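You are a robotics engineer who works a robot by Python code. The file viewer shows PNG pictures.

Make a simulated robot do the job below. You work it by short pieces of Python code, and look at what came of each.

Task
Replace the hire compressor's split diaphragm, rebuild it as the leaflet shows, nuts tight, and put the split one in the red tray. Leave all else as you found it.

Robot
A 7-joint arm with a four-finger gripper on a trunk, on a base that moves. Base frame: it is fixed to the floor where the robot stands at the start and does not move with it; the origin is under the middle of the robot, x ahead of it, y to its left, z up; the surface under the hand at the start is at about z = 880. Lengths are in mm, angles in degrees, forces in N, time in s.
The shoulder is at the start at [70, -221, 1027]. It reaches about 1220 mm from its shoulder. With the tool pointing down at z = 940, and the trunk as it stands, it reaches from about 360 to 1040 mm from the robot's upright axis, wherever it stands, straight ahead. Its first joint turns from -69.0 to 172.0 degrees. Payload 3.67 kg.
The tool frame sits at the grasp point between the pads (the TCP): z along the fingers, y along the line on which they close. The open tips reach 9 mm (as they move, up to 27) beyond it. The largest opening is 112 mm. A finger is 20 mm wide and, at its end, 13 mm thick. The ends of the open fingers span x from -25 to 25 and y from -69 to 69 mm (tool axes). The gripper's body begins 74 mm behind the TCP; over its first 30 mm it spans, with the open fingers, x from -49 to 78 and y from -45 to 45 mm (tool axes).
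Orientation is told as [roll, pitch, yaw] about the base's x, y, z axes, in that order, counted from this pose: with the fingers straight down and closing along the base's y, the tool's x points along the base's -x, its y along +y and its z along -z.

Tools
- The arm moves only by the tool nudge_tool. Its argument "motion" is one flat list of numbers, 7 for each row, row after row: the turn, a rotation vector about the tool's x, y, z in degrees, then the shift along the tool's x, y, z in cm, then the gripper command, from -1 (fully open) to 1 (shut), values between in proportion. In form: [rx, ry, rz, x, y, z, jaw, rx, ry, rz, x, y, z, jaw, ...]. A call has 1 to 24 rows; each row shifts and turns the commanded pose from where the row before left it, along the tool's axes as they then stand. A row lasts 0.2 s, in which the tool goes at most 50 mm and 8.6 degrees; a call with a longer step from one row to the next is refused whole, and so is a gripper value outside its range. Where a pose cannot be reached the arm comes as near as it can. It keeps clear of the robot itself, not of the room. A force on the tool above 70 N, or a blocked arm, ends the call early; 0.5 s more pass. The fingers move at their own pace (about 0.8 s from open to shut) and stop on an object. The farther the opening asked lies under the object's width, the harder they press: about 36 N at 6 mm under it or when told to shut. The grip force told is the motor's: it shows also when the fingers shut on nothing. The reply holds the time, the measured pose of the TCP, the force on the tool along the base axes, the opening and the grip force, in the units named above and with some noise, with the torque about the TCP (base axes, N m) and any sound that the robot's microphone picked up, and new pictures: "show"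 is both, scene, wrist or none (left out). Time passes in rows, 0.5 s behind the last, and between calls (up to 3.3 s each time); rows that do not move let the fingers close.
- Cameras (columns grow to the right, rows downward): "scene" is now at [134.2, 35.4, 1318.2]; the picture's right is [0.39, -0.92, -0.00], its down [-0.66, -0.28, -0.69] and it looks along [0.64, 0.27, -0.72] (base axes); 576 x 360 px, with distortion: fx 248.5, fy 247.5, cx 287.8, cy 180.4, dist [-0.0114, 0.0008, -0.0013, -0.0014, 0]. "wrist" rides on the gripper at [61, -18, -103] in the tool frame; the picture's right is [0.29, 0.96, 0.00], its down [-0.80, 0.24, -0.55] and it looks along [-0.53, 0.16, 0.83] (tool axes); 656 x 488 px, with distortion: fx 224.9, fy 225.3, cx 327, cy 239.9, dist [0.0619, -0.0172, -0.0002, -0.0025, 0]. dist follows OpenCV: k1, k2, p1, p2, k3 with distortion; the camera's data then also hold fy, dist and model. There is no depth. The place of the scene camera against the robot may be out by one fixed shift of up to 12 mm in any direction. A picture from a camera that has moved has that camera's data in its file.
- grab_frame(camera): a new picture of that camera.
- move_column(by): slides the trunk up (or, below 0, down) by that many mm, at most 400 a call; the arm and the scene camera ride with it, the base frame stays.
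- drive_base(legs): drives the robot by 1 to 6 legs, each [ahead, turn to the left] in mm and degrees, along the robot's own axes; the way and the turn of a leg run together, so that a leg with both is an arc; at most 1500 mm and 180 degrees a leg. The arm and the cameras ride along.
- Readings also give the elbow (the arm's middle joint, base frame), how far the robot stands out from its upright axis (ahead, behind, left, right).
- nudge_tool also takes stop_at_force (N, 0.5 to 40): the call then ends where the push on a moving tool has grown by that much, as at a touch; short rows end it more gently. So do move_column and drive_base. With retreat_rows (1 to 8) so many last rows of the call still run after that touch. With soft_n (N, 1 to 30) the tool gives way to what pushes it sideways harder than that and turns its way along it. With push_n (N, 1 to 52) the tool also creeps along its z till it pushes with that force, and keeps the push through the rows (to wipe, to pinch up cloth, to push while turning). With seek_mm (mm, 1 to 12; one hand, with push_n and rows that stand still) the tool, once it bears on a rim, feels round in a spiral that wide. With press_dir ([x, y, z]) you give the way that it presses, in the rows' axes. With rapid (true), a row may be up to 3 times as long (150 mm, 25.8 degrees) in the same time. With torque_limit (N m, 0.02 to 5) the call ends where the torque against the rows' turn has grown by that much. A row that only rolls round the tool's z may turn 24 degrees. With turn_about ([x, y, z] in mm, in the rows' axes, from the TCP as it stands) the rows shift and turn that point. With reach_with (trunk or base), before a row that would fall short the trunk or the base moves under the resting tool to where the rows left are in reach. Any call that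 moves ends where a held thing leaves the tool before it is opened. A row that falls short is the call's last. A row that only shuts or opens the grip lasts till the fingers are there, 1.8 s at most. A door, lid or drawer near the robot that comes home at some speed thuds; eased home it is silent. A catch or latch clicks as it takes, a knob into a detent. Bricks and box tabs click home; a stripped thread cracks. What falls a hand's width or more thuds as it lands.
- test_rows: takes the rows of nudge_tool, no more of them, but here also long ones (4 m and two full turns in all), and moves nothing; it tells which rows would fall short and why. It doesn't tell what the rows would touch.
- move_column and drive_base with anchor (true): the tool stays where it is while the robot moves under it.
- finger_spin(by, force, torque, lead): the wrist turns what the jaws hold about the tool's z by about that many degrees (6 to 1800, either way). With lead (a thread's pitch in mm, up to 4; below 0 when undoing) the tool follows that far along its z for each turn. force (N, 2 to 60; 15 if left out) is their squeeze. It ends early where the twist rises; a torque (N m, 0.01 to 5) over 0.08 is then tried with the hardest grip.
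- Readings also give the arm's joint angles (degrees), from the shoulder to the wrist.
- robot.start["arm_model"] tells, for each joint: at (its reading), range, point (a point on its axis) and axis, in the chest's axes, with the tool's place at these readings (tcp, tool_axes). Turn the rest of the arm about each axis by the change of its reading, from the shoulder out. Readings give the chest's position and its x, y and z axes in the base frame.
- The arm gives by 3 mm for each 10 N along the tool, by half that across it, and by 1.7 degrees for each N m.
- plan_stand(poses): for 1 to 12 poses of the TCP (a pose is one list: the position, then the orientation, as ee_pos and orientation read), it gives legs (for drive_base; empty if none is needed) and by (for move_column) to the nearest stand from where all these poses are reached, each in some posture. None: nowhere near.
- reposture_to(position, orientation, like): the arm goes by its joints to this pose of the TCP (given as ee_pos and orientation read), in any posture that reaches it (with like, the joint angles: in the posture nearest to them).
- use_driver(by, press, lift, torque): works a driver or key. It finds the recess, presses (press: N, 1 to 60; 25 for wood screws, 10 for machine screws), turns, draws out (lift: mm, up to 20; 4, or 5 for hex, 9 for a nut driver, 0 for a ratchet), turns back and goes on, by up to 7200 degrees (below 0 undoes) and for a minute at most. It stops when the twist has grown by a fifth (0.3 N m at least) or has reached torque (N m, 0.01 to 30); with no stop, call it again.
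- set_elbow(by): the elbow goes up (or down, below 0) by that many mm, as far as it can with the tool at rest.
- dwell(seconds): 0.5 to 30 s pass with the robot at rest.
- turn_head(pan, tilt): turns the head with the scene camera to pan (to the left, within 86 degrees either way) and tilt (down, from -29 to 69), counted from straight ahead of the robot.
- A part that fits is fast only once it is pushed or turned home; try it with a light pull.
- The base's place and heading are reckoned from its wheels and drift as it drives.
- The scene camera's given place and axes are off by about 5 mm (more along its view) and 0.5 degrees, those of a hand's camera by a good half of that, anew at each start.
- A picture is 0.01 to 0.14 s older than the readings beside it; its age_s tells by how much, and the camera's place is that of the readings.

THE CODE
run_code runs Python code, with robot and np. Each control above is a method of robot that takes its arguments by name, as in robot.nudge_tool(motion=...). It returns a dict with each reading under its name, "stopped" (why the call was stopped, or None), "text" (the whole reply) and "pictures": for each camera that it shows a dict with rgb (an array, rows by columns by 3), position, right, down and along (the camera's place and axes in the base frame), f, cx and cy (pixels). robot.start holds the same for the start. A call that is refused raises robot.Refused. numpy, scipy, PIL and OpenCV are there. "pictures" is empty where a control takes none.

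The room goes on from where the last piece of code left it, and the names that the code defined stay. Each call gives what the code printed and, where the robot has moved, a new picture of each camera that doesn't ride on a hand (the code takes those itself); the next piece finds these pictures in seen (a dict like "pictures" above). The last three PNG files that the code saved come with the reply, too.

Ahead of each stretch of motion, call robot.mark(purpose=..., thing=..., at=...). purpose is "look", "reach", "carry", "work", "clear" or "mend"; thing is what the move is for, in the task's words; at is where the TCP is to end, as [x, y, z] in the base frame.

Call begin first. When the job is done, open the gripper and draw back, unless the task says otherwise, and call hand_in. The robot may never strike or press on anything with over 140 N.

Request:
begin()

```text
The code runs in /workdir/runs/start0.
t: 0.0
ee_pos: [629.4, 96.4, 1093.8]
orientation: [0.1, 0.0, -0.1]
contact_force: [-0.2, 0.6, 0.9]
wrist_torque: [0.0, -0.01, 0.01]
finger_gap: 112.2
gripper_force: 0.0
joint angles: [161.4, -5.4, 32.2, 99.2, -6.2, -62.3, 35.0]
elbow: [264.4, -153.5, 1503.4]
trunk travel left (down, up): [-475.0, 365.0]
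robot x, y, heading: [2.1, -2.1, 0.1]
stands out: [695.0, 280.0, 300.0, 300.0]
chest position: [-0.8, -0.1, 1027.2]
chest axes: [[1.0, 0.0, -0.0001], [0.0, 1.0, 0.0001], [0.0001, -0.0001, 1.0]]
head pan, tilt: [23.0, 46.1]
at 0 s; pictures: scene
```

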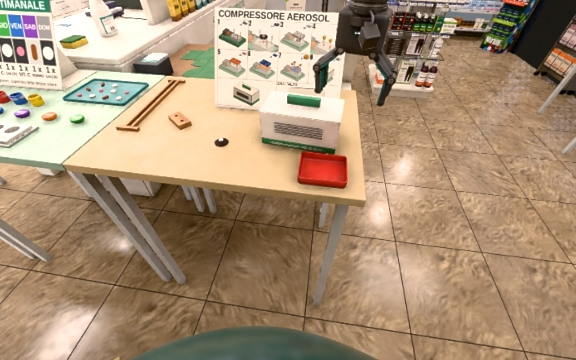

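```python
import numpy as np, cv2, json
from PIL import Image
print(robot.start.keys())
for k,v in robot.start.items():
    if k not in('pictures','text'): print(k, v)
r=robot.grab_frame(camera='scene'); p=r['pictures']['scene']
print({k:v for k,v in p.items() if k!='rgb'})
Image.fromarray(p['rgb']).resize((1728,1080),Image.LANCZOS).save('s0.png')
r2=robot.grab_frame(camera='wrist'); q=r2['pictures']['wrist']
print({k:v for k,v in q.items() if k!='rgb'})
Image.fromarray(q['rgb']).resize((1312,976),Image.LANCZOS).save('w0.png')
```

```text
dict_keys(['stopped', 'text', 't', 'ee_pos', 'orientation', 'contact_force', 'wrist_torque', 'finger_gap', 'gripper_force', 'joint angles', 'elbow', 'trunk travel left (down, up)', 'robot x, y, heading', 'stands out', 'chest position', 'chest axes', 'head pan, tilt', 'pictures', 'arm_model'])
stopped None
t 0.0
ee_pos [629.4, 96.4, 1093.8]
orientation [0.1, 0.0, -0.1]
contact_force [-0.2, 0.6, 0.9]
wrist_torque [0.0, -0.01, 0.01]
finger_gap 112.2
gripper_force 0.0
joint angles [161.4, -5.4, 32.2, 99.2, -6.2, -62.3, 35.0]
elbow [264.4, -153.5, 1503.4]
trunk travel left (down, up) [-475.0, 365.0]
robot x, y, heading [2.1, -2.1, 0.1]
stands out [695.0, 280.0, 300.0, 300.0]
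chest position [-0.8, -0.1, 1027.2]
chest axes [[1.0, 0.0, -0.0001], [0.0, 1.0, 0.0001], [0.0001, -0.0001, 1.0]]
head pan, tilt [23.0, 46.1]
arm_model {'at': [161.39, -5.36, 32.21, 99.2, -6.17, -62.33, 35.03], 'range': [[-66.0, 170.0], [-23.0, 147.0], [-147.0, 147.0], [2.0, 144.0], [-164.0, 164.0], [-115.0, 115.0], [-172.0, 172.0]], 'point': [[69.9, -136.0, 0.1], [69.9, -221.3, 0.1], [119.4, -206.8, 147.3], [263.8, -153.4, 479.2], [391.2, -68.7, 440.1], [627.9, 97.4, 288.7], [627.9, 97.4, 233.7]], 'axis': [[0.0, -1.0, 0.0001], [0.9478, 0.0, -0.319], [0.3176, 0.0935, 0.9436], [-0.5303, 0.8425, 0.0951], [0.7251, 0.5088, -0.464], [0.5745, -0.8185, 0.0002], [0.0005, 0.0001, -1.0]], 'slides': [False, False, False, False, False, False, False], 'tcp': [628.0, 97.4, 67.2], 'tool_axes': [[-1.0, -0.0005, -0.0005], [-0.0005, 1.0, 0.0001], [0.0005, 0.0001, -1.0]]}
{'position': array([ 134.2,   35.4, 1318.2]), 'right': array([ 3.905e-01, -9.206e-01, -2.000e-04]), 'down': array([-0.6633, -0.2812, -0.6936]), 'along': array([ 0.6385,  0.2709, -0.7204]), 'f': 248.5, 'cx': 287.8, 'cy': 180.4, 'fy': 247.5, 'dist': array([-0.0114,  0.0008, -0.0013, -0.0014,  0.    ]), 'model': 'radial', 'age_s': 0.099}
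{'position': array([ 566.5,   79.5, 1196.7]), 'right': array([-2.901e-01,  9.571e-01, -3.000e-04]), 'down': array([0.7962, 0.2416, 0.5548]), 'along': array([ 0.531 ,  0.1606, -0.832 ]), 'f': 224.9, 'cx': 327.0, 'cy': 239.9, 'fy': 225.3, 'dist': array([ 0.0619, -0.0172, -0.0002, -0.0025,  0.    ]), 'model': 'radial', 'age_s': 0.116}
at 0 s; pictures: s0.png, w0.png
```

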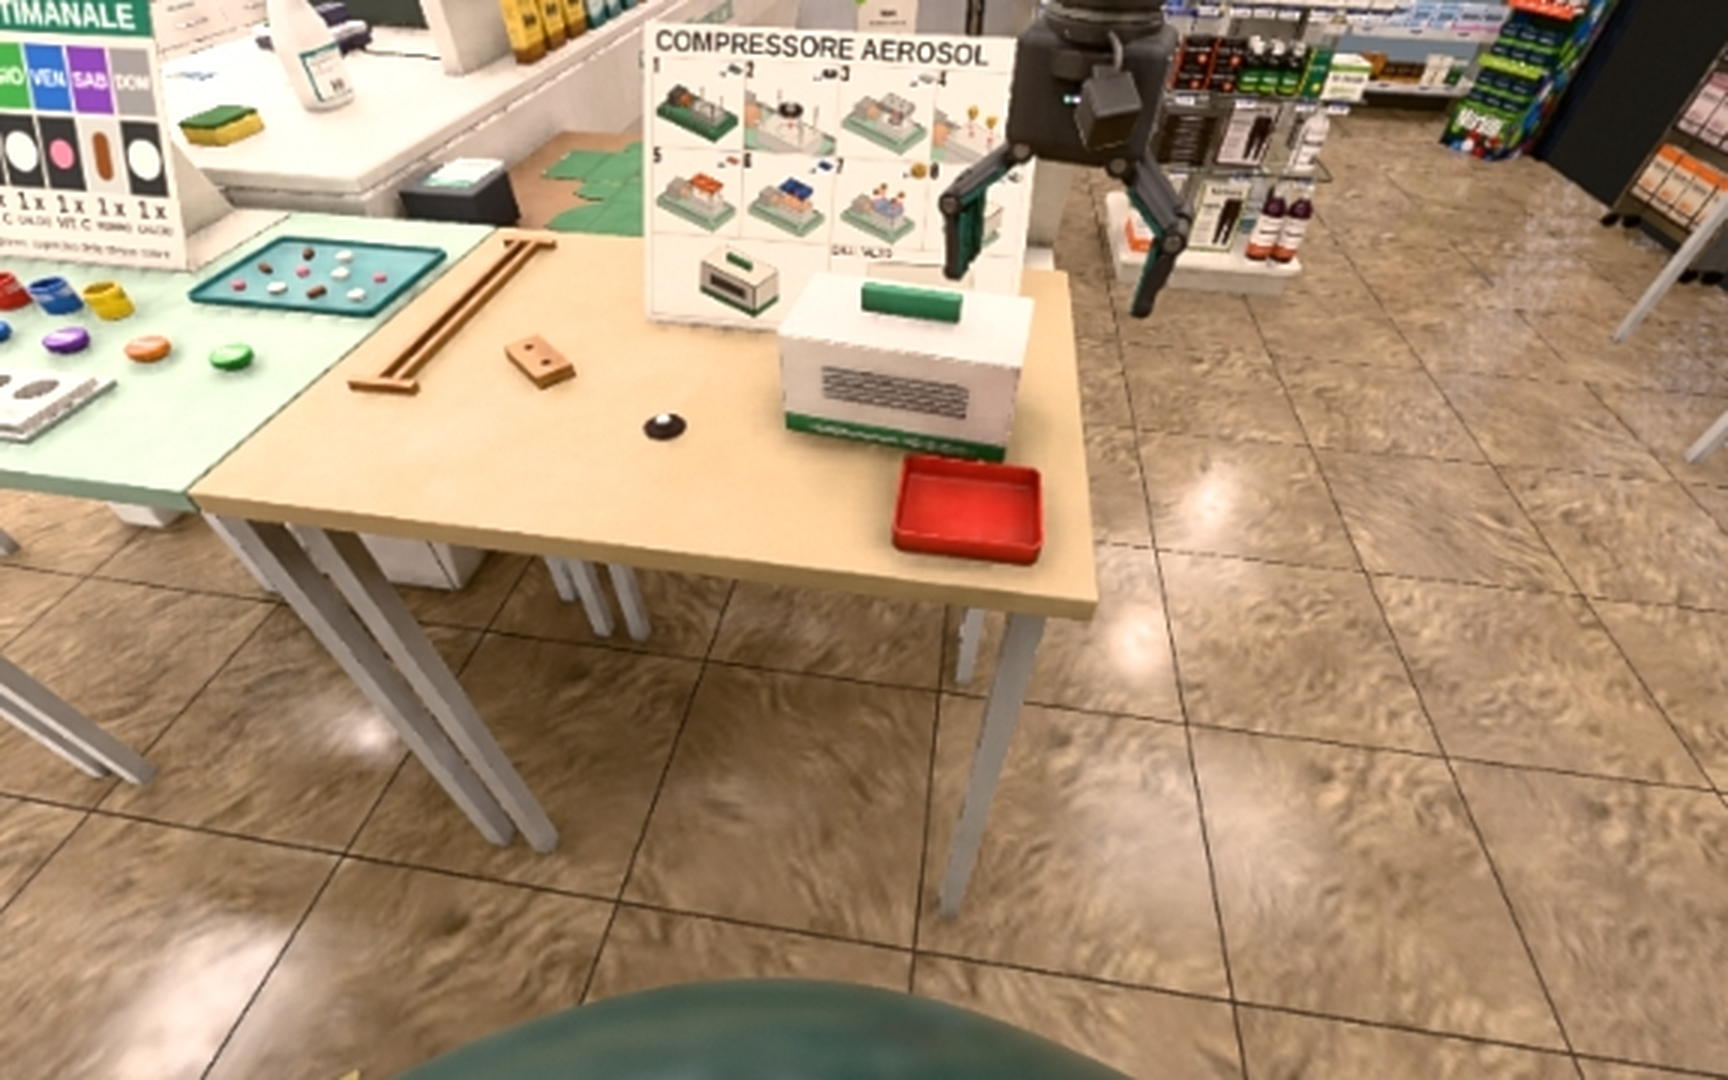

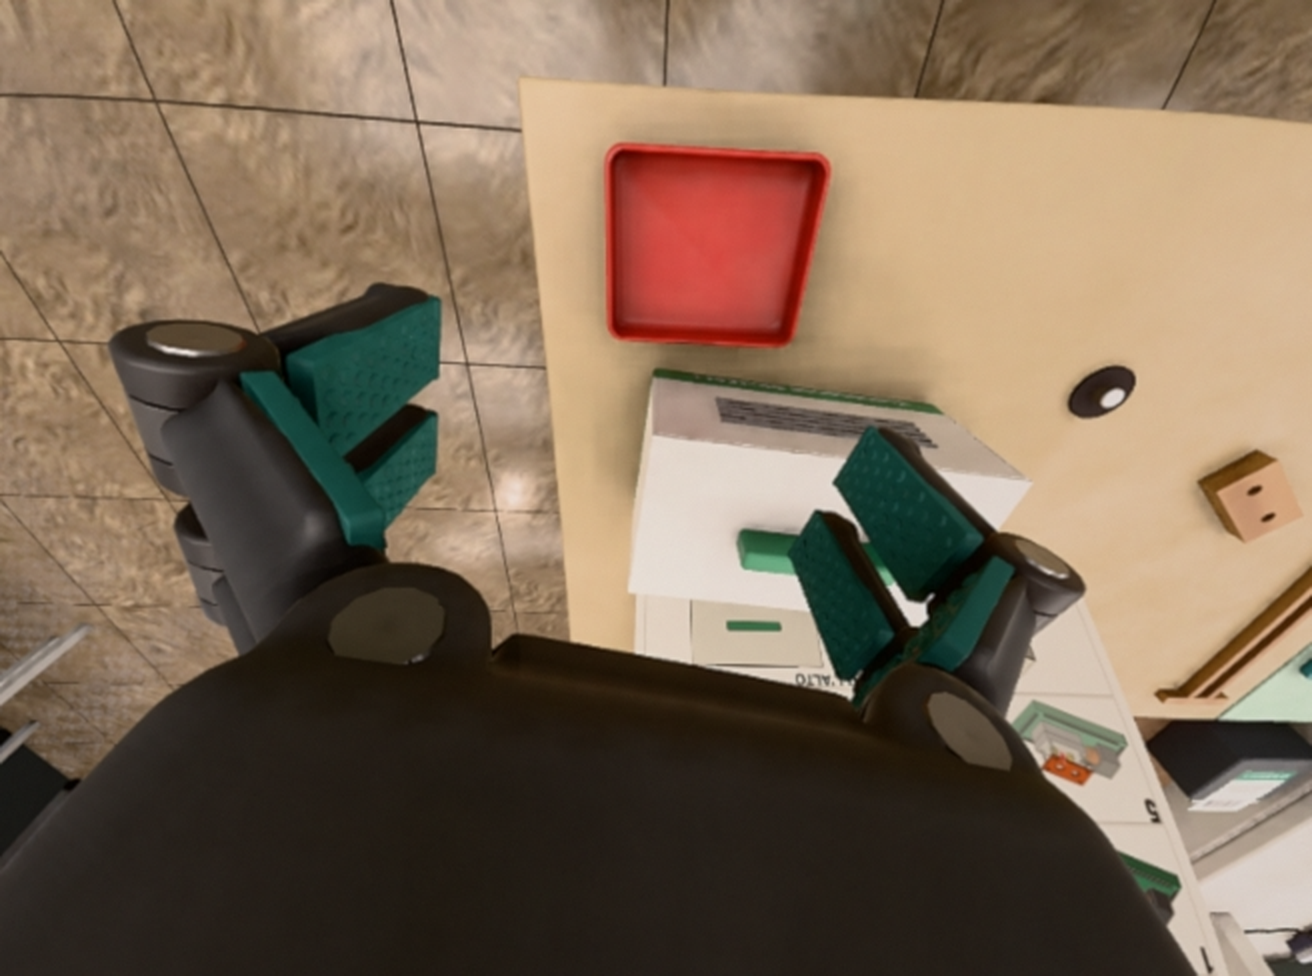

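```python
from scipy.spatial.transform import Rotation as Rot
def grab(cam,n=1):
    ims=[]
    for i in range(n):
        p=robot.grab_frame(camera=cam)['pictures'][cam]; ims.append(p['rgb'].astype(np.float32))
    p=dict(p); p['rgb']=np.clip(np.mean(ims,0),0,255).round().astype(np.uint8); p['ims']=ims
    return p
def K(p): return np.array([[p['f'],0,p['cx']],[0,p.get('fy',p['f']),p['cy']],[0,0,1.]])
def Rc(p):
    M=np.stack([p['right'],p['down'],p['along']],1); u,s,vt=np.linalg.svd(M); return u@vt
def ray(p,uv):
    x=cv2.undistortPointsIter(np.array([[uv]],float),K(p),np.array(p['dist'],float),None,None,(3,100,1e-9))[0,0]
    d=Rc(p)@np.array([x[0],x[1],1.]); return d/np.linalg.norm(d)
def onz(p,uv,z):
    d=ray(p,uv); o=np.array(p['position']); return o+d*(z-o[2])/d[2]
def proj(p,X):
    X=np.atleast_2d(np.array(X,float)); c=(X-np.array(p['position']))@Rc(p)
    uv,_=cv2.projectPoints(c,np.zeros(3),np.zeros(3),K(p),np.array(p['dist'],float)); return uv[:,0]
def tri(obs):
    A=np.zeros((3,3));b=np.zeros(3)
    for p,uv in obs:
        d=ray(p,uv);M=np.eye(3)-np.outer(d,d);A+=M;b+=M@np.array(p['position'])
    X=np.linalg.solve(A,b); return X,[np.round(proj(p,X)[0]-uv,1) for p,uv in obs]
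def crop(p,x0,y0,x1,y1,s,name,grid=0,rot=False):
    im=p['rgb'] if isinstance(p,dict) else p
    c=cv2.resize(im[y0:y1,x0:x1],None,fx=s,fy=s,interpolation=cv2.INTER_LANCZOS4)
    if grid:
        for x in range((x0//grid+1)*grid,x1,grid):
            X=int((x-x0+.5)*s); cv2.line(c,(X,0),(X,10),(0,0,255),1); cv2.putText(c,str(x),(X-12,22),0,.4,(0,0,255),1)
        for y in range((y0//grid+1)*grid,y1,grid):
            Y=int((y-y0+.5)*s); cv2.line(c,(0,Y),(10,Y),(0,0,255),1); cv2.putText(c,str(y),(12,Y+4),0,.4,(0,0,255),1)
    if rot: c=c[::-1,::-1]
    Image.fromarray(c).save(name)
S0=grab('scene',8); W0=grab('wrist',4)
crop(S0,205,0,355,120,9,'a.png')
crop(S0,100,60,380,220,6,'b.png',20)
print(np.std(S0['ims'],0).mean())
for n,uv in dict(tabFL=(191,492),tabFR=(1097,602),tabBR=(1067,271),tabBL=(497,228),dia=(665,428),blk=(540,365),compFL=(786,428),compFR=(1003,461),trayFL=(895,550),trayFR=(1036,565),leafL=(647,322),rackN=(383,388),rackF=(530,245)).items():
    print(n,onz(S0,np.array(uv)/3-1/3,880).round())
for n,a,b in [('tabFR',(1097,602),(520,78)),('diaknob',(663,419),(1113,398)),('coverTopFR',(1023,366),(652,434)),('coverTopFL',(779,331),(1032,484)),('coverTopBR',(1034,299),(629,591)),('baseFR',(1003,461),(655,370))]:
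    print(n,tri([(S0,np.array(a)/3-1/3),(W0,np.array(b)/2-.25)]))
```

```text
0.7045813
tabFL [348. 767. 880.]
tabFR [533.  13. 880.]
tabBR [1061.  151.  880.]
tabBL [881. 903. 880.]
dia [588. 435. 880.]
blk [629. 619. 880.]
compFL [634. 329. 880.]
compFR [667. 124. 880.]
trayFL [524. 174. 880.]
trayFR [552.  65. 880.]
leafL [748. 565. 880.]
rackN [532. 739. 880.]
rackF [856. 824. 880.]
tabFR (array([547.86702376,   5.70727261, 866.7824839 ]), [array([3., 0.]), array([6.6, 1.2])])
diaknob (array([603.56148109, 447.90407736, 875.06210492]), [array([0.3, 0.4]), array([1. , 0.6])])
coverTopFR (array([679.51918587, 117.72809551, 973.31258263]), [array([2.1, 0.5]), array([4.7, 1. ])])
coverTopFL (array([647.57140495, 334.36049268, 974.25457418]), [array([0.2, 0.2]), array([0.6, 0.4])])
coverTopBR (array([818.52577961, 141.07638442, 960.61803062]), [array([1.7, 0.5]), array([3.4, 0.9])])
baseFR (array([679.76918949, 120.19017736, 869.61696152]), [array([2.1, 0.5]), array([3.8, 0.8])])
at 0 s; pictures: a.png, b.png
```

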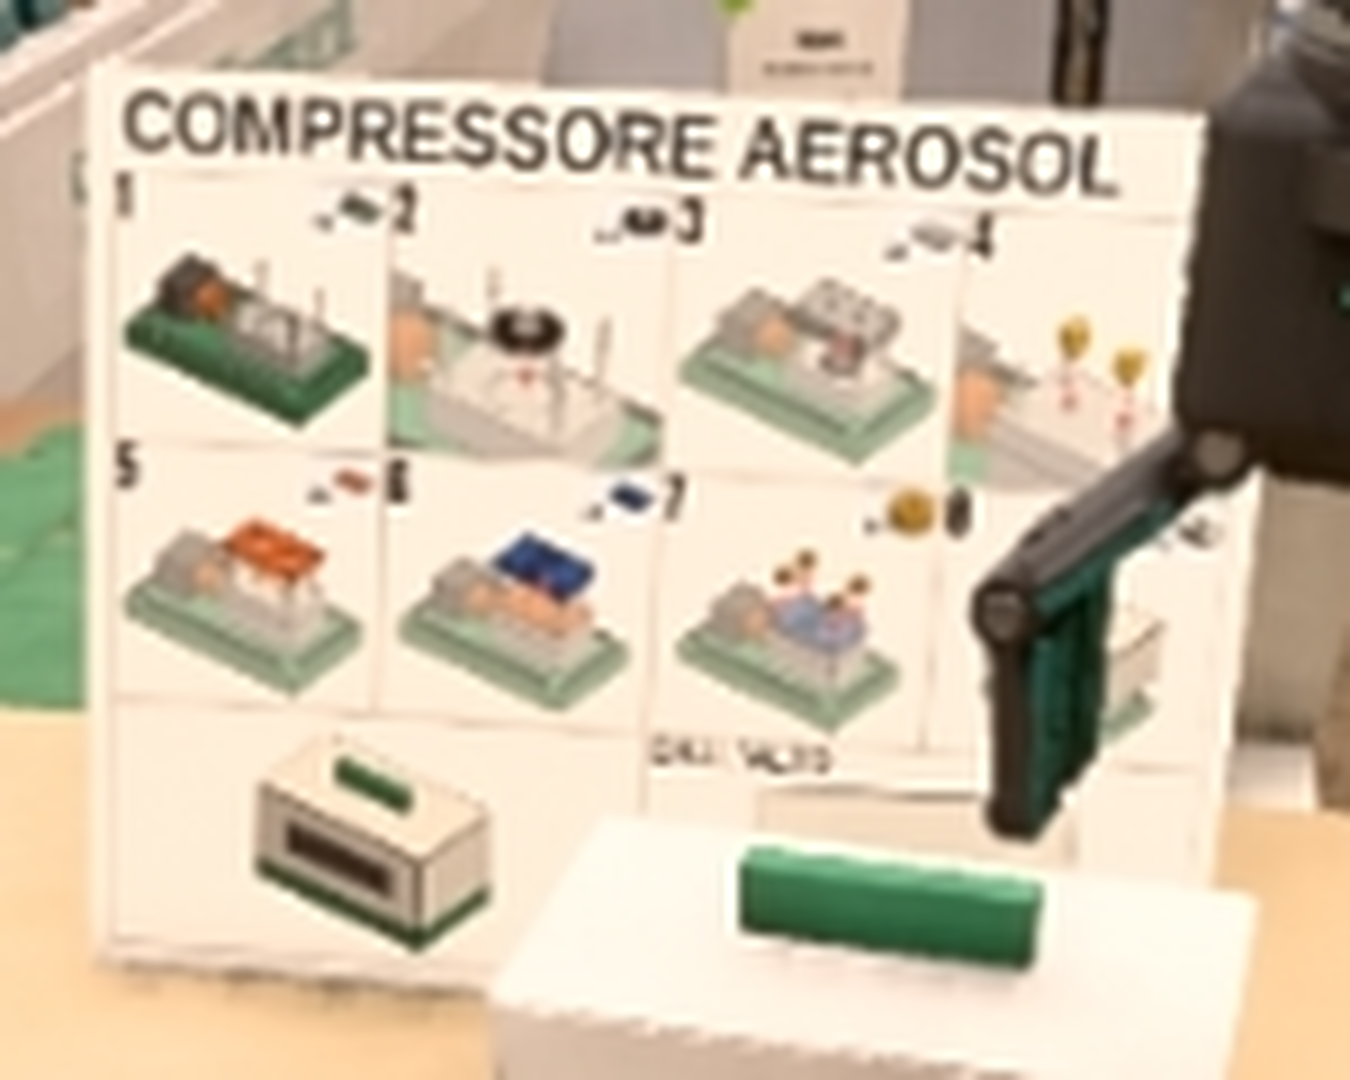

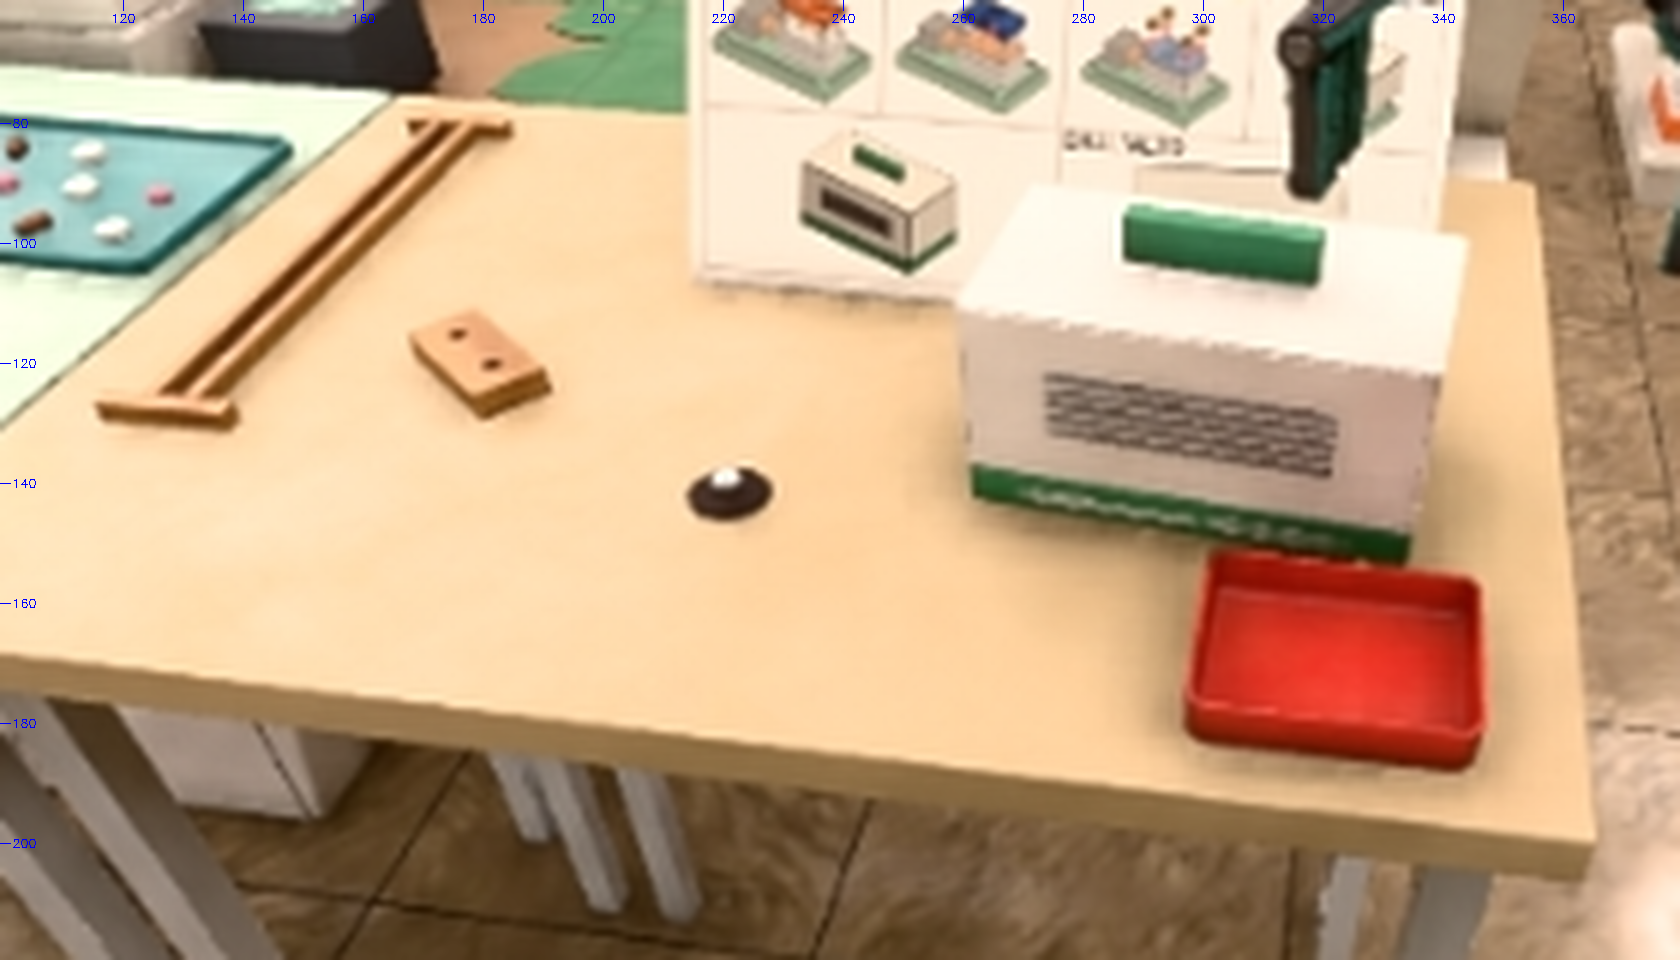

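```python
from scipy.optimize import least_squares
R0=np.diag([-1.,1,-1])
def ori2R(o): return Rot.from_euler('xyz',o,degrees=True).as_matrix()@R0
def R2ori(R): return Rot.from_matrix(R@R0).as_euler('xyz',degrees=True)
def Rz(a): return Rot.from_euler('z',a,degrees=True).as_matrix()
AM=robot.start['arm_model']
_ax=np.array(AM['axis']);_ax/=np.linalg.norm(_ax,axis=1)[:,None];_pt=np.array(AM['point']);_q0=np.array(AM['at']);_rg=np.array(AM['range'])
def fk(q):
    R=np.eye(3);t=np.zeros(3);el=None
    for i in range(7):
        if i==3: el=R@_pt[3]+t
        Ri=Rot.from_rotvec(_ax[i]*np.radians(q[i]-_q0[i])).as_matrix()
        t=t+R@(_pt[i]-Ri@_pt[i]);R=R@Ri
    return R@np.array(AM['tcp'])+t,R@np.array(AM['tool_axes']).T,el
def ik(p,R,q0=_q0):
    mid=_rg.mean(1);half=(_rg[:,1]-_rg[:,0])/2
    def f(q):
        pp,RR,_=fk(q); return np.r_[pp-p,300*Rot.from_matrix(RR@R.T).as_rotvec(),0.7*((q-mid)/half)**3]
    s=least_squares(f,np.clip(q0,_rg[:,0]+1,_rg[:,1]-1),bounds=(_rg[:,0],_rg[:,1]))
    return s.x,np.linalg.norm(s.fun[:6])
T=dict(handle=(731,232,985,98),handle2=(731,232,985,-82),pump=(735,200,920,8),tray=(575,125,890,8),dia=(595,440,885,8),blk=(629,619,900,8),r1=(570,750,890,14),r2=(660,775,890,14),r3=(750,797,890,14),r3b=(750,797,890,104))
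for st in [(20,240,30),(60,220,30),(60,180,35)]:
    print(st)
    for n,(x,y,z,yw) in T.items():
        pc=Rz(-st[2])@(np.array([x-st[0],y-st[1],z-1027.]));q,e=ik(pc,Rz(yw-st[2])@R0)
        print('  ',n,q.round(),round(e,1))
print(robot.plan_stand(poses=[[x,y,z,0,0,yw] for x,y,z,yw in T.values()])['text'])
for uv in [(0,359),(0,300),(100,359),(140,355),(288,325),(62,89),(49,0)]: print(uv,onz(S0,uv,0).round(),onz(S0,uv,875).round())
print(tri([(S0,np.array((647,322))/3-1/3),(W0,np.array((1057,600))/2-.25)]))
```

```text
(20, 240, 30)
   handle [135.  66.  58. 117. -71. -91. -22.] 0.0
   handle2 [163.   1. -16. 117.   5. -46.  93.] 0.0
   pump [130.  71.  57. 120. -77. -89.  67.] 0.0
   tray [164.  -5. -28. 142.  25. -28. -27.] 0.0
   dia [127.  40.  57. 123. -70. -70.  93.] 0.0
   blk [124.  20.  57. 100. -60. -68.  87.] 0.0
   r1 [117.   7.  64.  88. -60. -71.  85.] 0.0
   r2 [115.   5.  61.  75. -58. -74.  74.] 0.0
   r3 [111.   2.  59.  58. -56. -78.  63.] 0.0
   r3b [111.   2.  59.  58. -56. -78. -27.] 0.0
(60, 220, 30)
   handle [134.  65.  60. 121. -69. -91. -17.] 0.0
   handle2 [166.   2. -11. 121.   1. -45. 100.] 0.0
   pump [130.  70.  58. 124. -76. -88.  72.] 0.0
   tray [170.   3. -20. 144.   1. -27.   1.] 17.2
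   dia [127.  37.  58. 125. -69. -68.  98.] 0.0
   blk [123.  18.  59. 102. -61. -68.  91.] 0.0
   r1 [117.   4.  66.  88. -61. -71.  89.] 0.0
   r2 [114.   3.  63.  76. -59. -74.  78.] 0.0
   r3 [111.   0.  61.  60. -57. -78.  67.] 0.0
   r3b [111.   0.  61.  60. -57. -78. -23.] 0.0
(60, 180, 35)
   handle [134.  67.  61. 121. -70. -92. -13.] 0.0
   handle2 [166.  -0. -15. 121.   5. -45.  98.] 0.0
   pump [130.  73.  60. 125. -77. -90.  76.] 0.0
   tray [170.   3. -21. 144.   2. -28.   4.] 23.1
   dia [127.  38.  57. 123. -69. -69. 100.] 0.0
   blk [124.  19.  57.  99. -60. -68.  92.] 0.0
   r1 [117.   6.  63.  85. -60. -71.  89.] 0.0
   r2 [114.   5.  61.  73. -58. -74.  78.] 0.0
   r3 [110.   2.  58.  57. -55. -78.  66.] 0.0
   r3b [110.   2.  59.  57. -56. -78. -24.] 0.0
legs: [[0.0, 81.9], [530.3, 0.0], [0.0, -81.9]]
by: 0.0
(0, 359) [-197. 1263.    0.] [ 23. 448. 875.]
(0, 300) [ -47. 1540.    0.] [ 73. 541. 875.]
(100, 359) [-21. 860.   0.] [ 82. 313. 875.]
(140, 355) [ 60. 710.   0.] [109. 262. 875.]
(288, 325) [425. 157.   0.] [232.  76. 875.]
(62, 89) [1635. 3496.    0.] [ 639. 1199.  875.]
(49, 0) [4810. 8605.    0.] [1706. 2917.  875.]
(array([818.42132789, 627.0754405 , 833.5408794 ]), [array([-0.4, -0.9]), array([-1.4, -1.5])])
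at 0 s; pictures: scene
```

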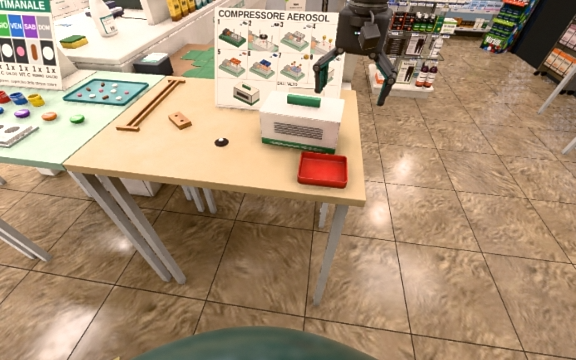

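```python
robot.mark(purpose='reach',thing="compressor (stand that reaches all its parts' places)",at=[517,701,1094])
r=robot.drive_base(legs=[[0,90]])
print(r['text'])
```

```text
t: 4.2
ee_pos: [-72.7, 632.8, 1093.3]
orientation: [0.0, -0.1, 87.8]
contact_force: [-0.1, 1.0, 0.2]
wrist_torque: [0.0, 0.03, -0.01]
finger_gap: 112.2
gripper_force: 0.1
joint angles: [161.4, -5.4, 32.2, 99.2, -6.2, -62.3, 35.0]
elbow: [161.8, 256.1, 1505.2]
trunk travel left (down, up): [-475.0, 365.0]
robot x, y, heading: [-0.5, 0.7, 87.7]
stands out: [695.0, 280.0, 300.0, 300.0]
chest position: [-0.6, 0.1, 1027.2]
chest axes: [[0.0376, 0.9993, -0.0001], [-0.9993, 0.0376, 0.0003], [0.0003, 0.0001, 1.0]]
head pan, tilt: [23.0, 46.1]
at 4 s; pictures: scene
```

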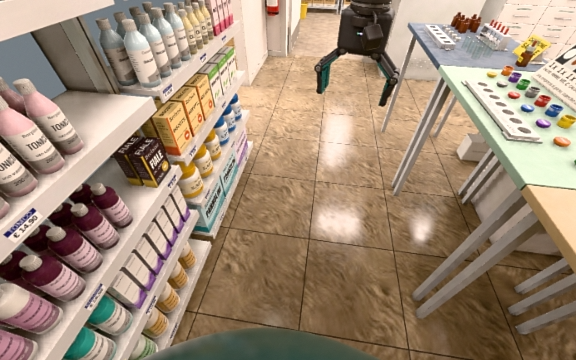

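```python
p=seen['scene']
U=np.array([np.cos(np.radians(13.8)),np.sin(np.radians(13.8)),0]);V=np.array([-U[1],U[0],0])
for uv in [(214,243),(185,310),(172,343),(253,147),(222,233),(395,193),(418,318),(415,300)]:
    X=onz(p,uv,0);print(uv,X.round(),round(X@U),round(X@V))
crop(p,0,0,576,360,3,'a.png',20)
```

```text
(214, 243) [-706.  682.    0.] -523 831
(185, 310) [-637.  312.    0.] -544 455
(172, 343) [-606.  175.    0.] -546 314
(253, 147) [-897. 1585.    0.] -493 1753
(222, 233) [-698.  759.    0.] -497 904
(395, 193) [ 268. 1474.    0.] 612 1367
(418, 318) [435. 679.   0.] 585 556
(415, 300) [419. 762.   0.] 589 640
at 4 s; pictures: a.png
```

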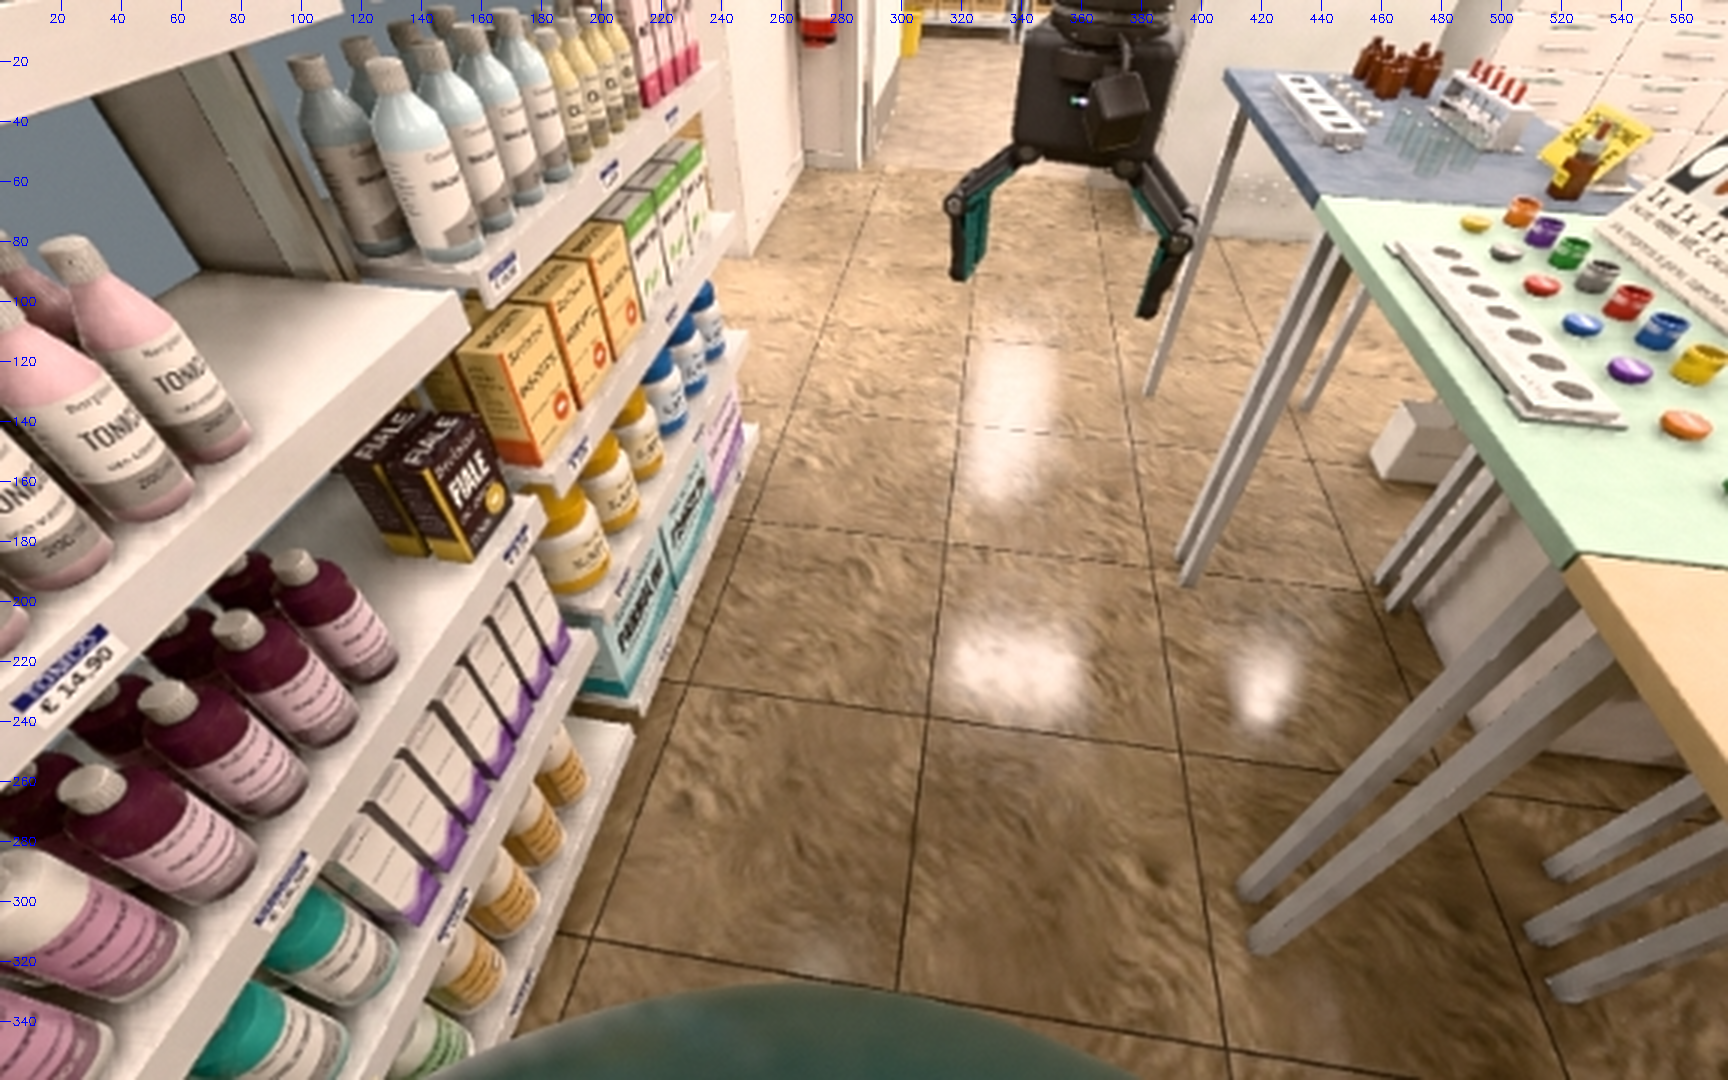

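```python
robot.mark(purpose='reach',thing="compressor (stand that reaches all its parts' places)",at=[530,701,1094])
r=robot.drive_base(legs=[[330,0],[0,-62]])
print(r['text'])
robot.mark(purpose='look',thing="compressor and leaflet",at=r['ee_pos'])
r=robot.turn_head(pan=-25,tilt=36)
print(r['text'])
S1=grab('scene',8);W1=grab('wrist',4)
crop(S1,0,0,576,360,3,'a.png',20);crop(W1,0,0,656,488,2,'b.png',20)
```

```text
t: 9.4
ee_pos: [523.4, 711.0, 1094.0]
orientation: [0.0, 0.0, 27.6]
contact_force: [0.2, -0.8, 0.0]
wrist_torque: [0.03, -0.03, -0.02]
finger_gap: 112.2
gripper_force: 0.0
joint angles: [161.4, -5.4, 32.2, 99.2, -6.1, -62.3, 35.0]
elbow: [316.5, 319.4, 1504.7]
trunk travel left (down, up): [-475.0, 365.0]
robot x, y, heading: [16.5, 334.1, 27.4]
stands out: [695.0, 280.0, 300.0, 300.0]
chest position: [10.5, 333.8, 1027.2]
chest axes: [[0.8864, 0.463, 0.0], [-0.463, 0.8864, 0.0004], [0.0002, -0.0003, 1.0]]
head pan, tilt: [23.0, 46.1]
t: 11.0
ee_pos: [523.3, 711.5, 1093.9]
orientation: [0.0, 0.0, 27.6]
contact_force: [0.0, -0.2, 0.2]
wrist_torque: [-0.02, 0.01, 0.0]
finger_gap: 112.2
gripper_force: 0.2
joint angles: [161.4, -5.4, 32.2, 99.2, -6.1, -62.3, 35.0]
elbow: [316.0, 319.4, 1507.2]
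trunk travel left (down, up): [-475.0, 365.0]
robot x, y, heading: [16.5, 334.1, 27.4]
stands out: [695.0, 280.0, 300.0, 300.0]
chest position: [10.5, 334.0, 1027.2]
chest axes: [[0.8861, 0.4635, -0.0001], [-0.4635, 0.8861, 0.0001], [0.0002, -0.0001, 1.0]]
head pan, tilt: [-25.0, 35.9]
at 11 s; pictures: scene, a.png, b.png
```

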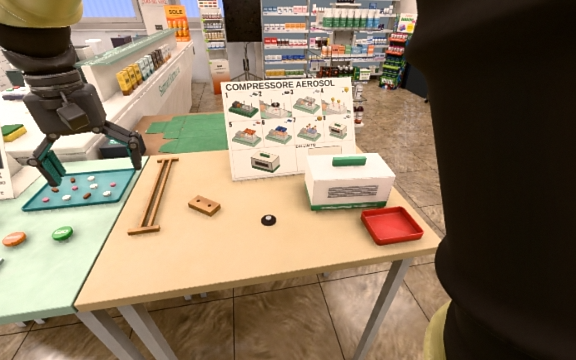

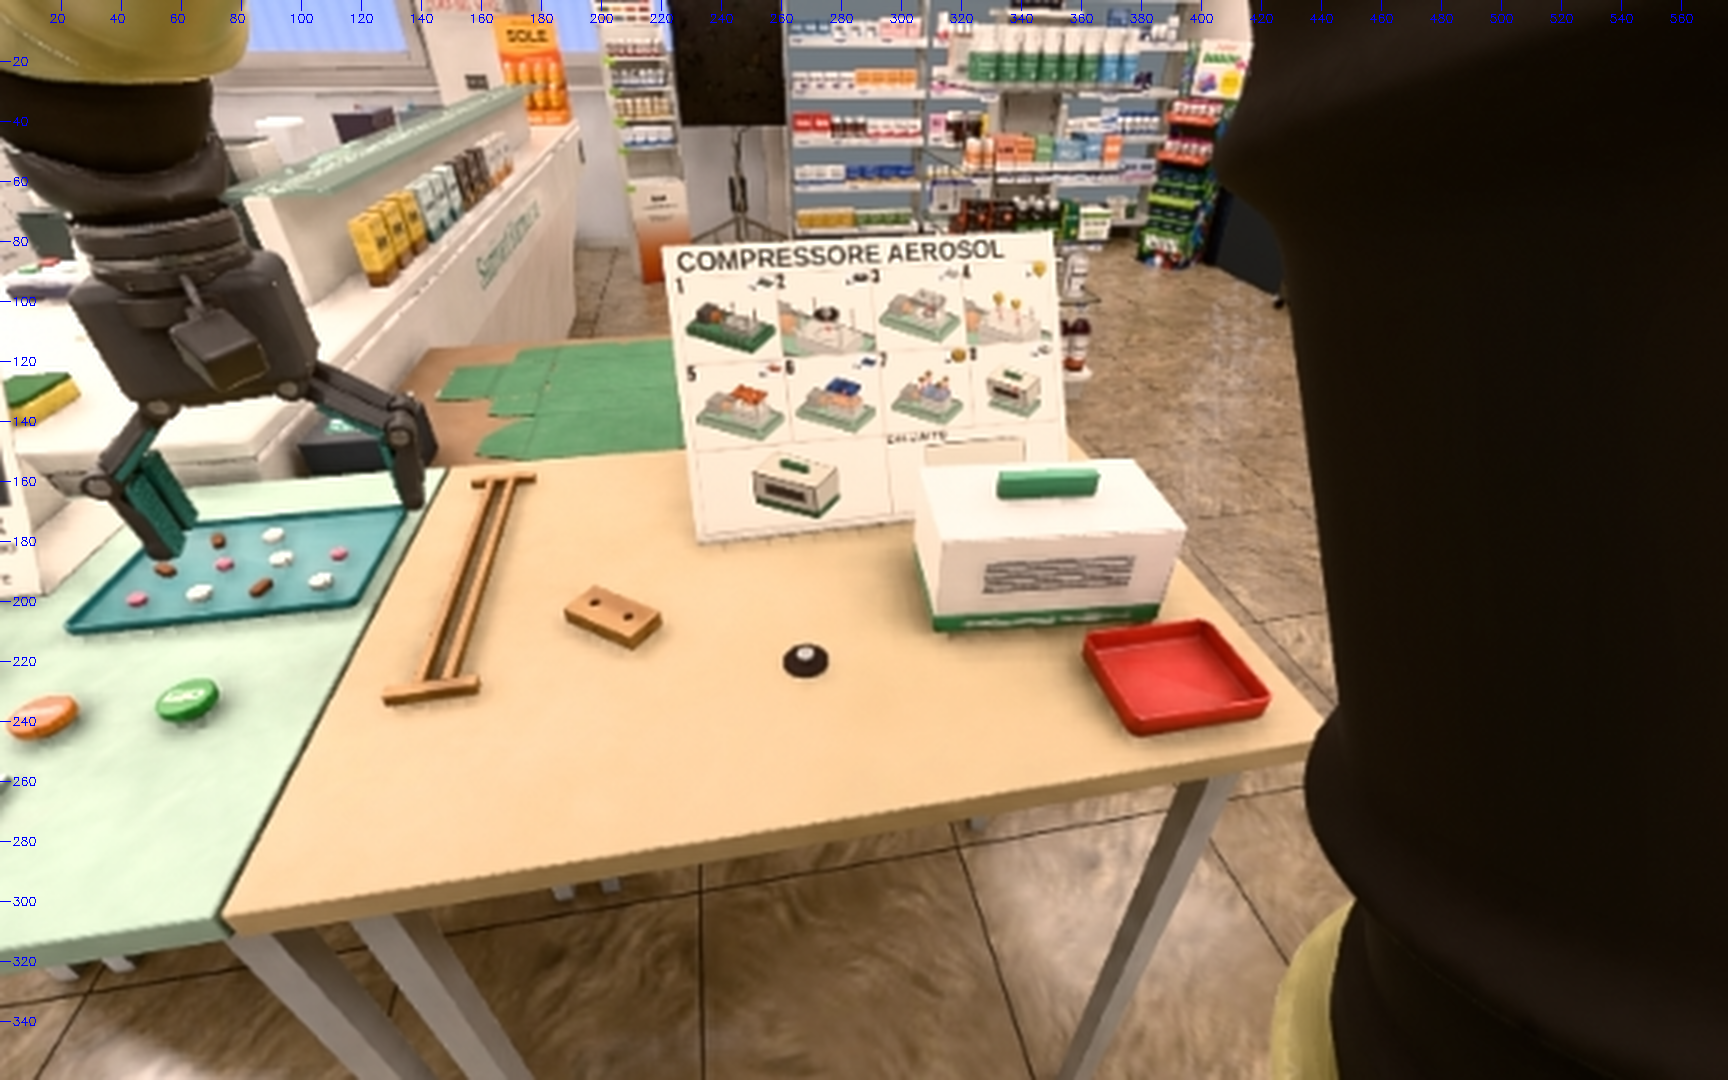

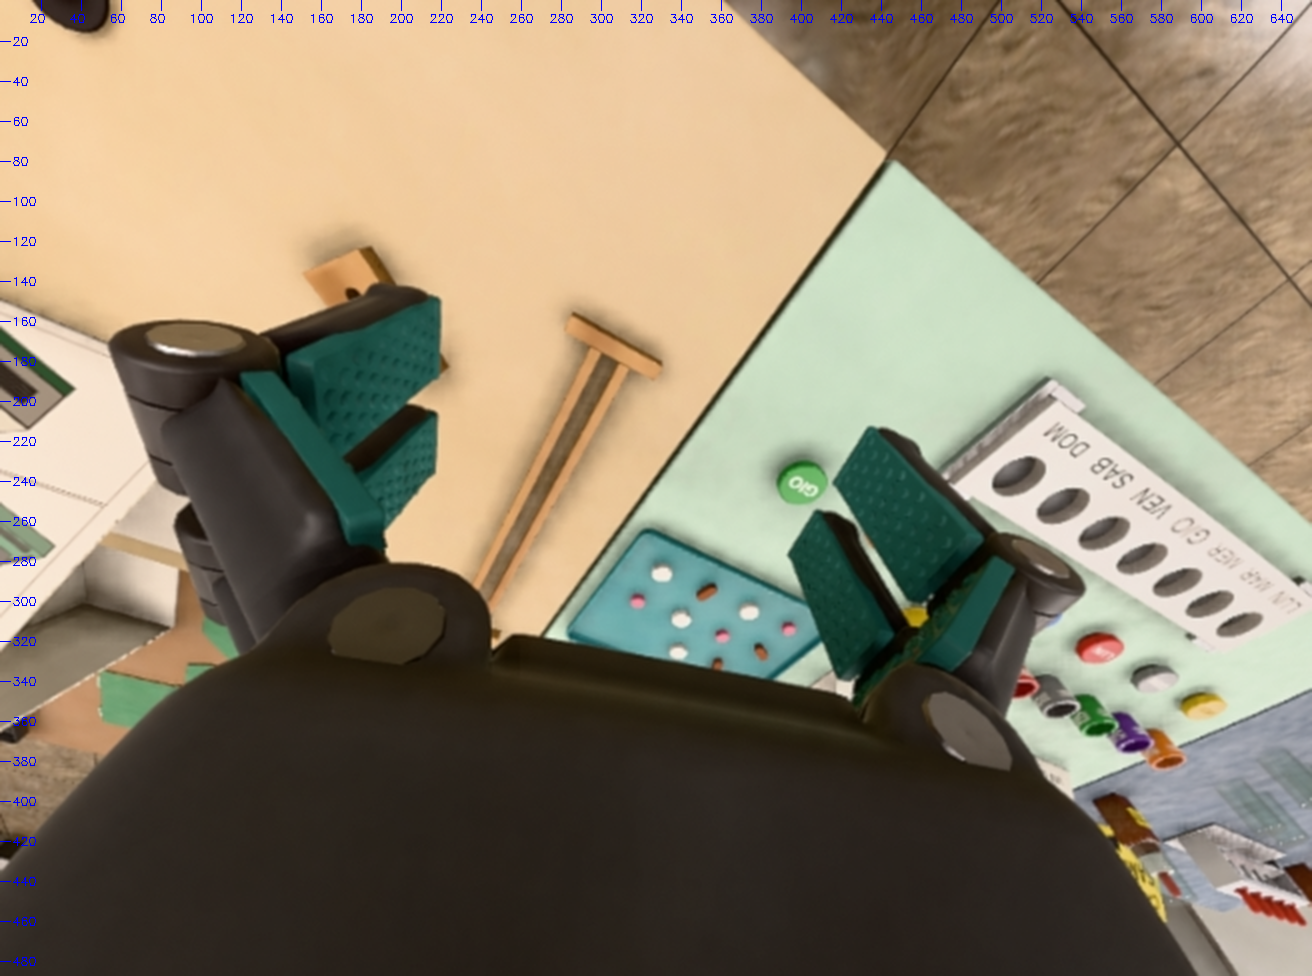

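```python
s=lambda a:np.array(a)/3-1/3
w=lambda a:np.array(a)/2-.25
for n,obs in dict(
 tabFL=[(S1,s((222,911))),(W1,w((888,158)))],
 rackNL=[(S1,s((383,696))),(W1,w((661,362)))],
 rackNR=[(S1,s((479,685))),(W1,w((574,313)))],
 blkR=[(S1,s((661,613))),(W1,w((304,273)))],
 ).items():
    X,e=tri(obs);print(n,X.round(1),e)
print('S0-S1')
for n,a,b in [('tabFL',(191,492),(222,911)),('leafTL',(644,20),(662,247)),('leafTR',(1025,39),(1053,231)),('leafBL',(647,322),(697,544)),('covFL',(779,331),(941,543)),('covFR',(1023,366),(1187,526)),('covBR',(1034,299),(1134,459)),('covBL',(816,272),(919,467)),('baseFL',(786,428),(935,632)),('knob',(663,419),(806,653))]:
    X,e=tri([(S0,s(a)),(S1,s(b))]);print(n,X.round(1),e,round(X@U),round(X@V))
crop(S1,215,70,365,190,9,'a.png')
crop(S1,290,135,430,250,9,'b.png',10)
print(S1['position'])
```

```text
tabFL [375.9 763.6 878.1] [array([ 5.2, -1.3]), array([7.1, 0.6])]
rackNL [541.3 748.2 897.8] [array([ 4. , -1.9]), array([ 6.5, -0.1])]
rackNR [560.2 685.1 893.2] [array([ 2.4, -1.7]), array([ 5. , -0.6])]
blkR [648.8 561.4 901.1] [array([ 1.4, -2.5]), array([ 7.1, -1.9])]
S0-S1
tabFL [354.3 755.4 891.7] [array([ 2.6, -3.7]), array([-2.9,  6.8])] 524 649
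leafTL [ 865.5  582.3 1149.9] [array([-0. , -0.9]), array([0. , 0.9])] 979 359
leafTR [ 929.9  212.8 1152.7] [array([ 0.3, -1.3]), array([-0.2,  1.1])] 954 -15
leafBL [741.4 555.7 893.3] [array([ 0.4, -2.1]), array([-0.2,  2.3])] 853 363
covFL [629.8 323.5 989.3] [array([ 0.2, -0.8]), array([-0.1,  0.9])] 689 164
covFR [666.2 120.6 985.6] [array([ 0.4, -1.3]), array([-0.1,  1.3])] 676 -42
covBR [772.4 138.4 988.4] [array([ 0.3, -1. ]), array([-0.1,  1. ])] 783 -50
covBL [737.5 339.7 992.7] [array([ 0.3, -1.6]), array([-0.1,  1.6])] 797 154
baseFL [627.7 323.  892. ] [array([ 0.5, -1.8]), array([-0.1,  2. ])] 687 164
knob [586.8 429.8 900.6] [array([ 0.7, -2.1]), array([-0.2,  2.6])] 672 277
[ 155.1  361.6 1335.2]
at 11 s; pictures: a.png, b.png
```

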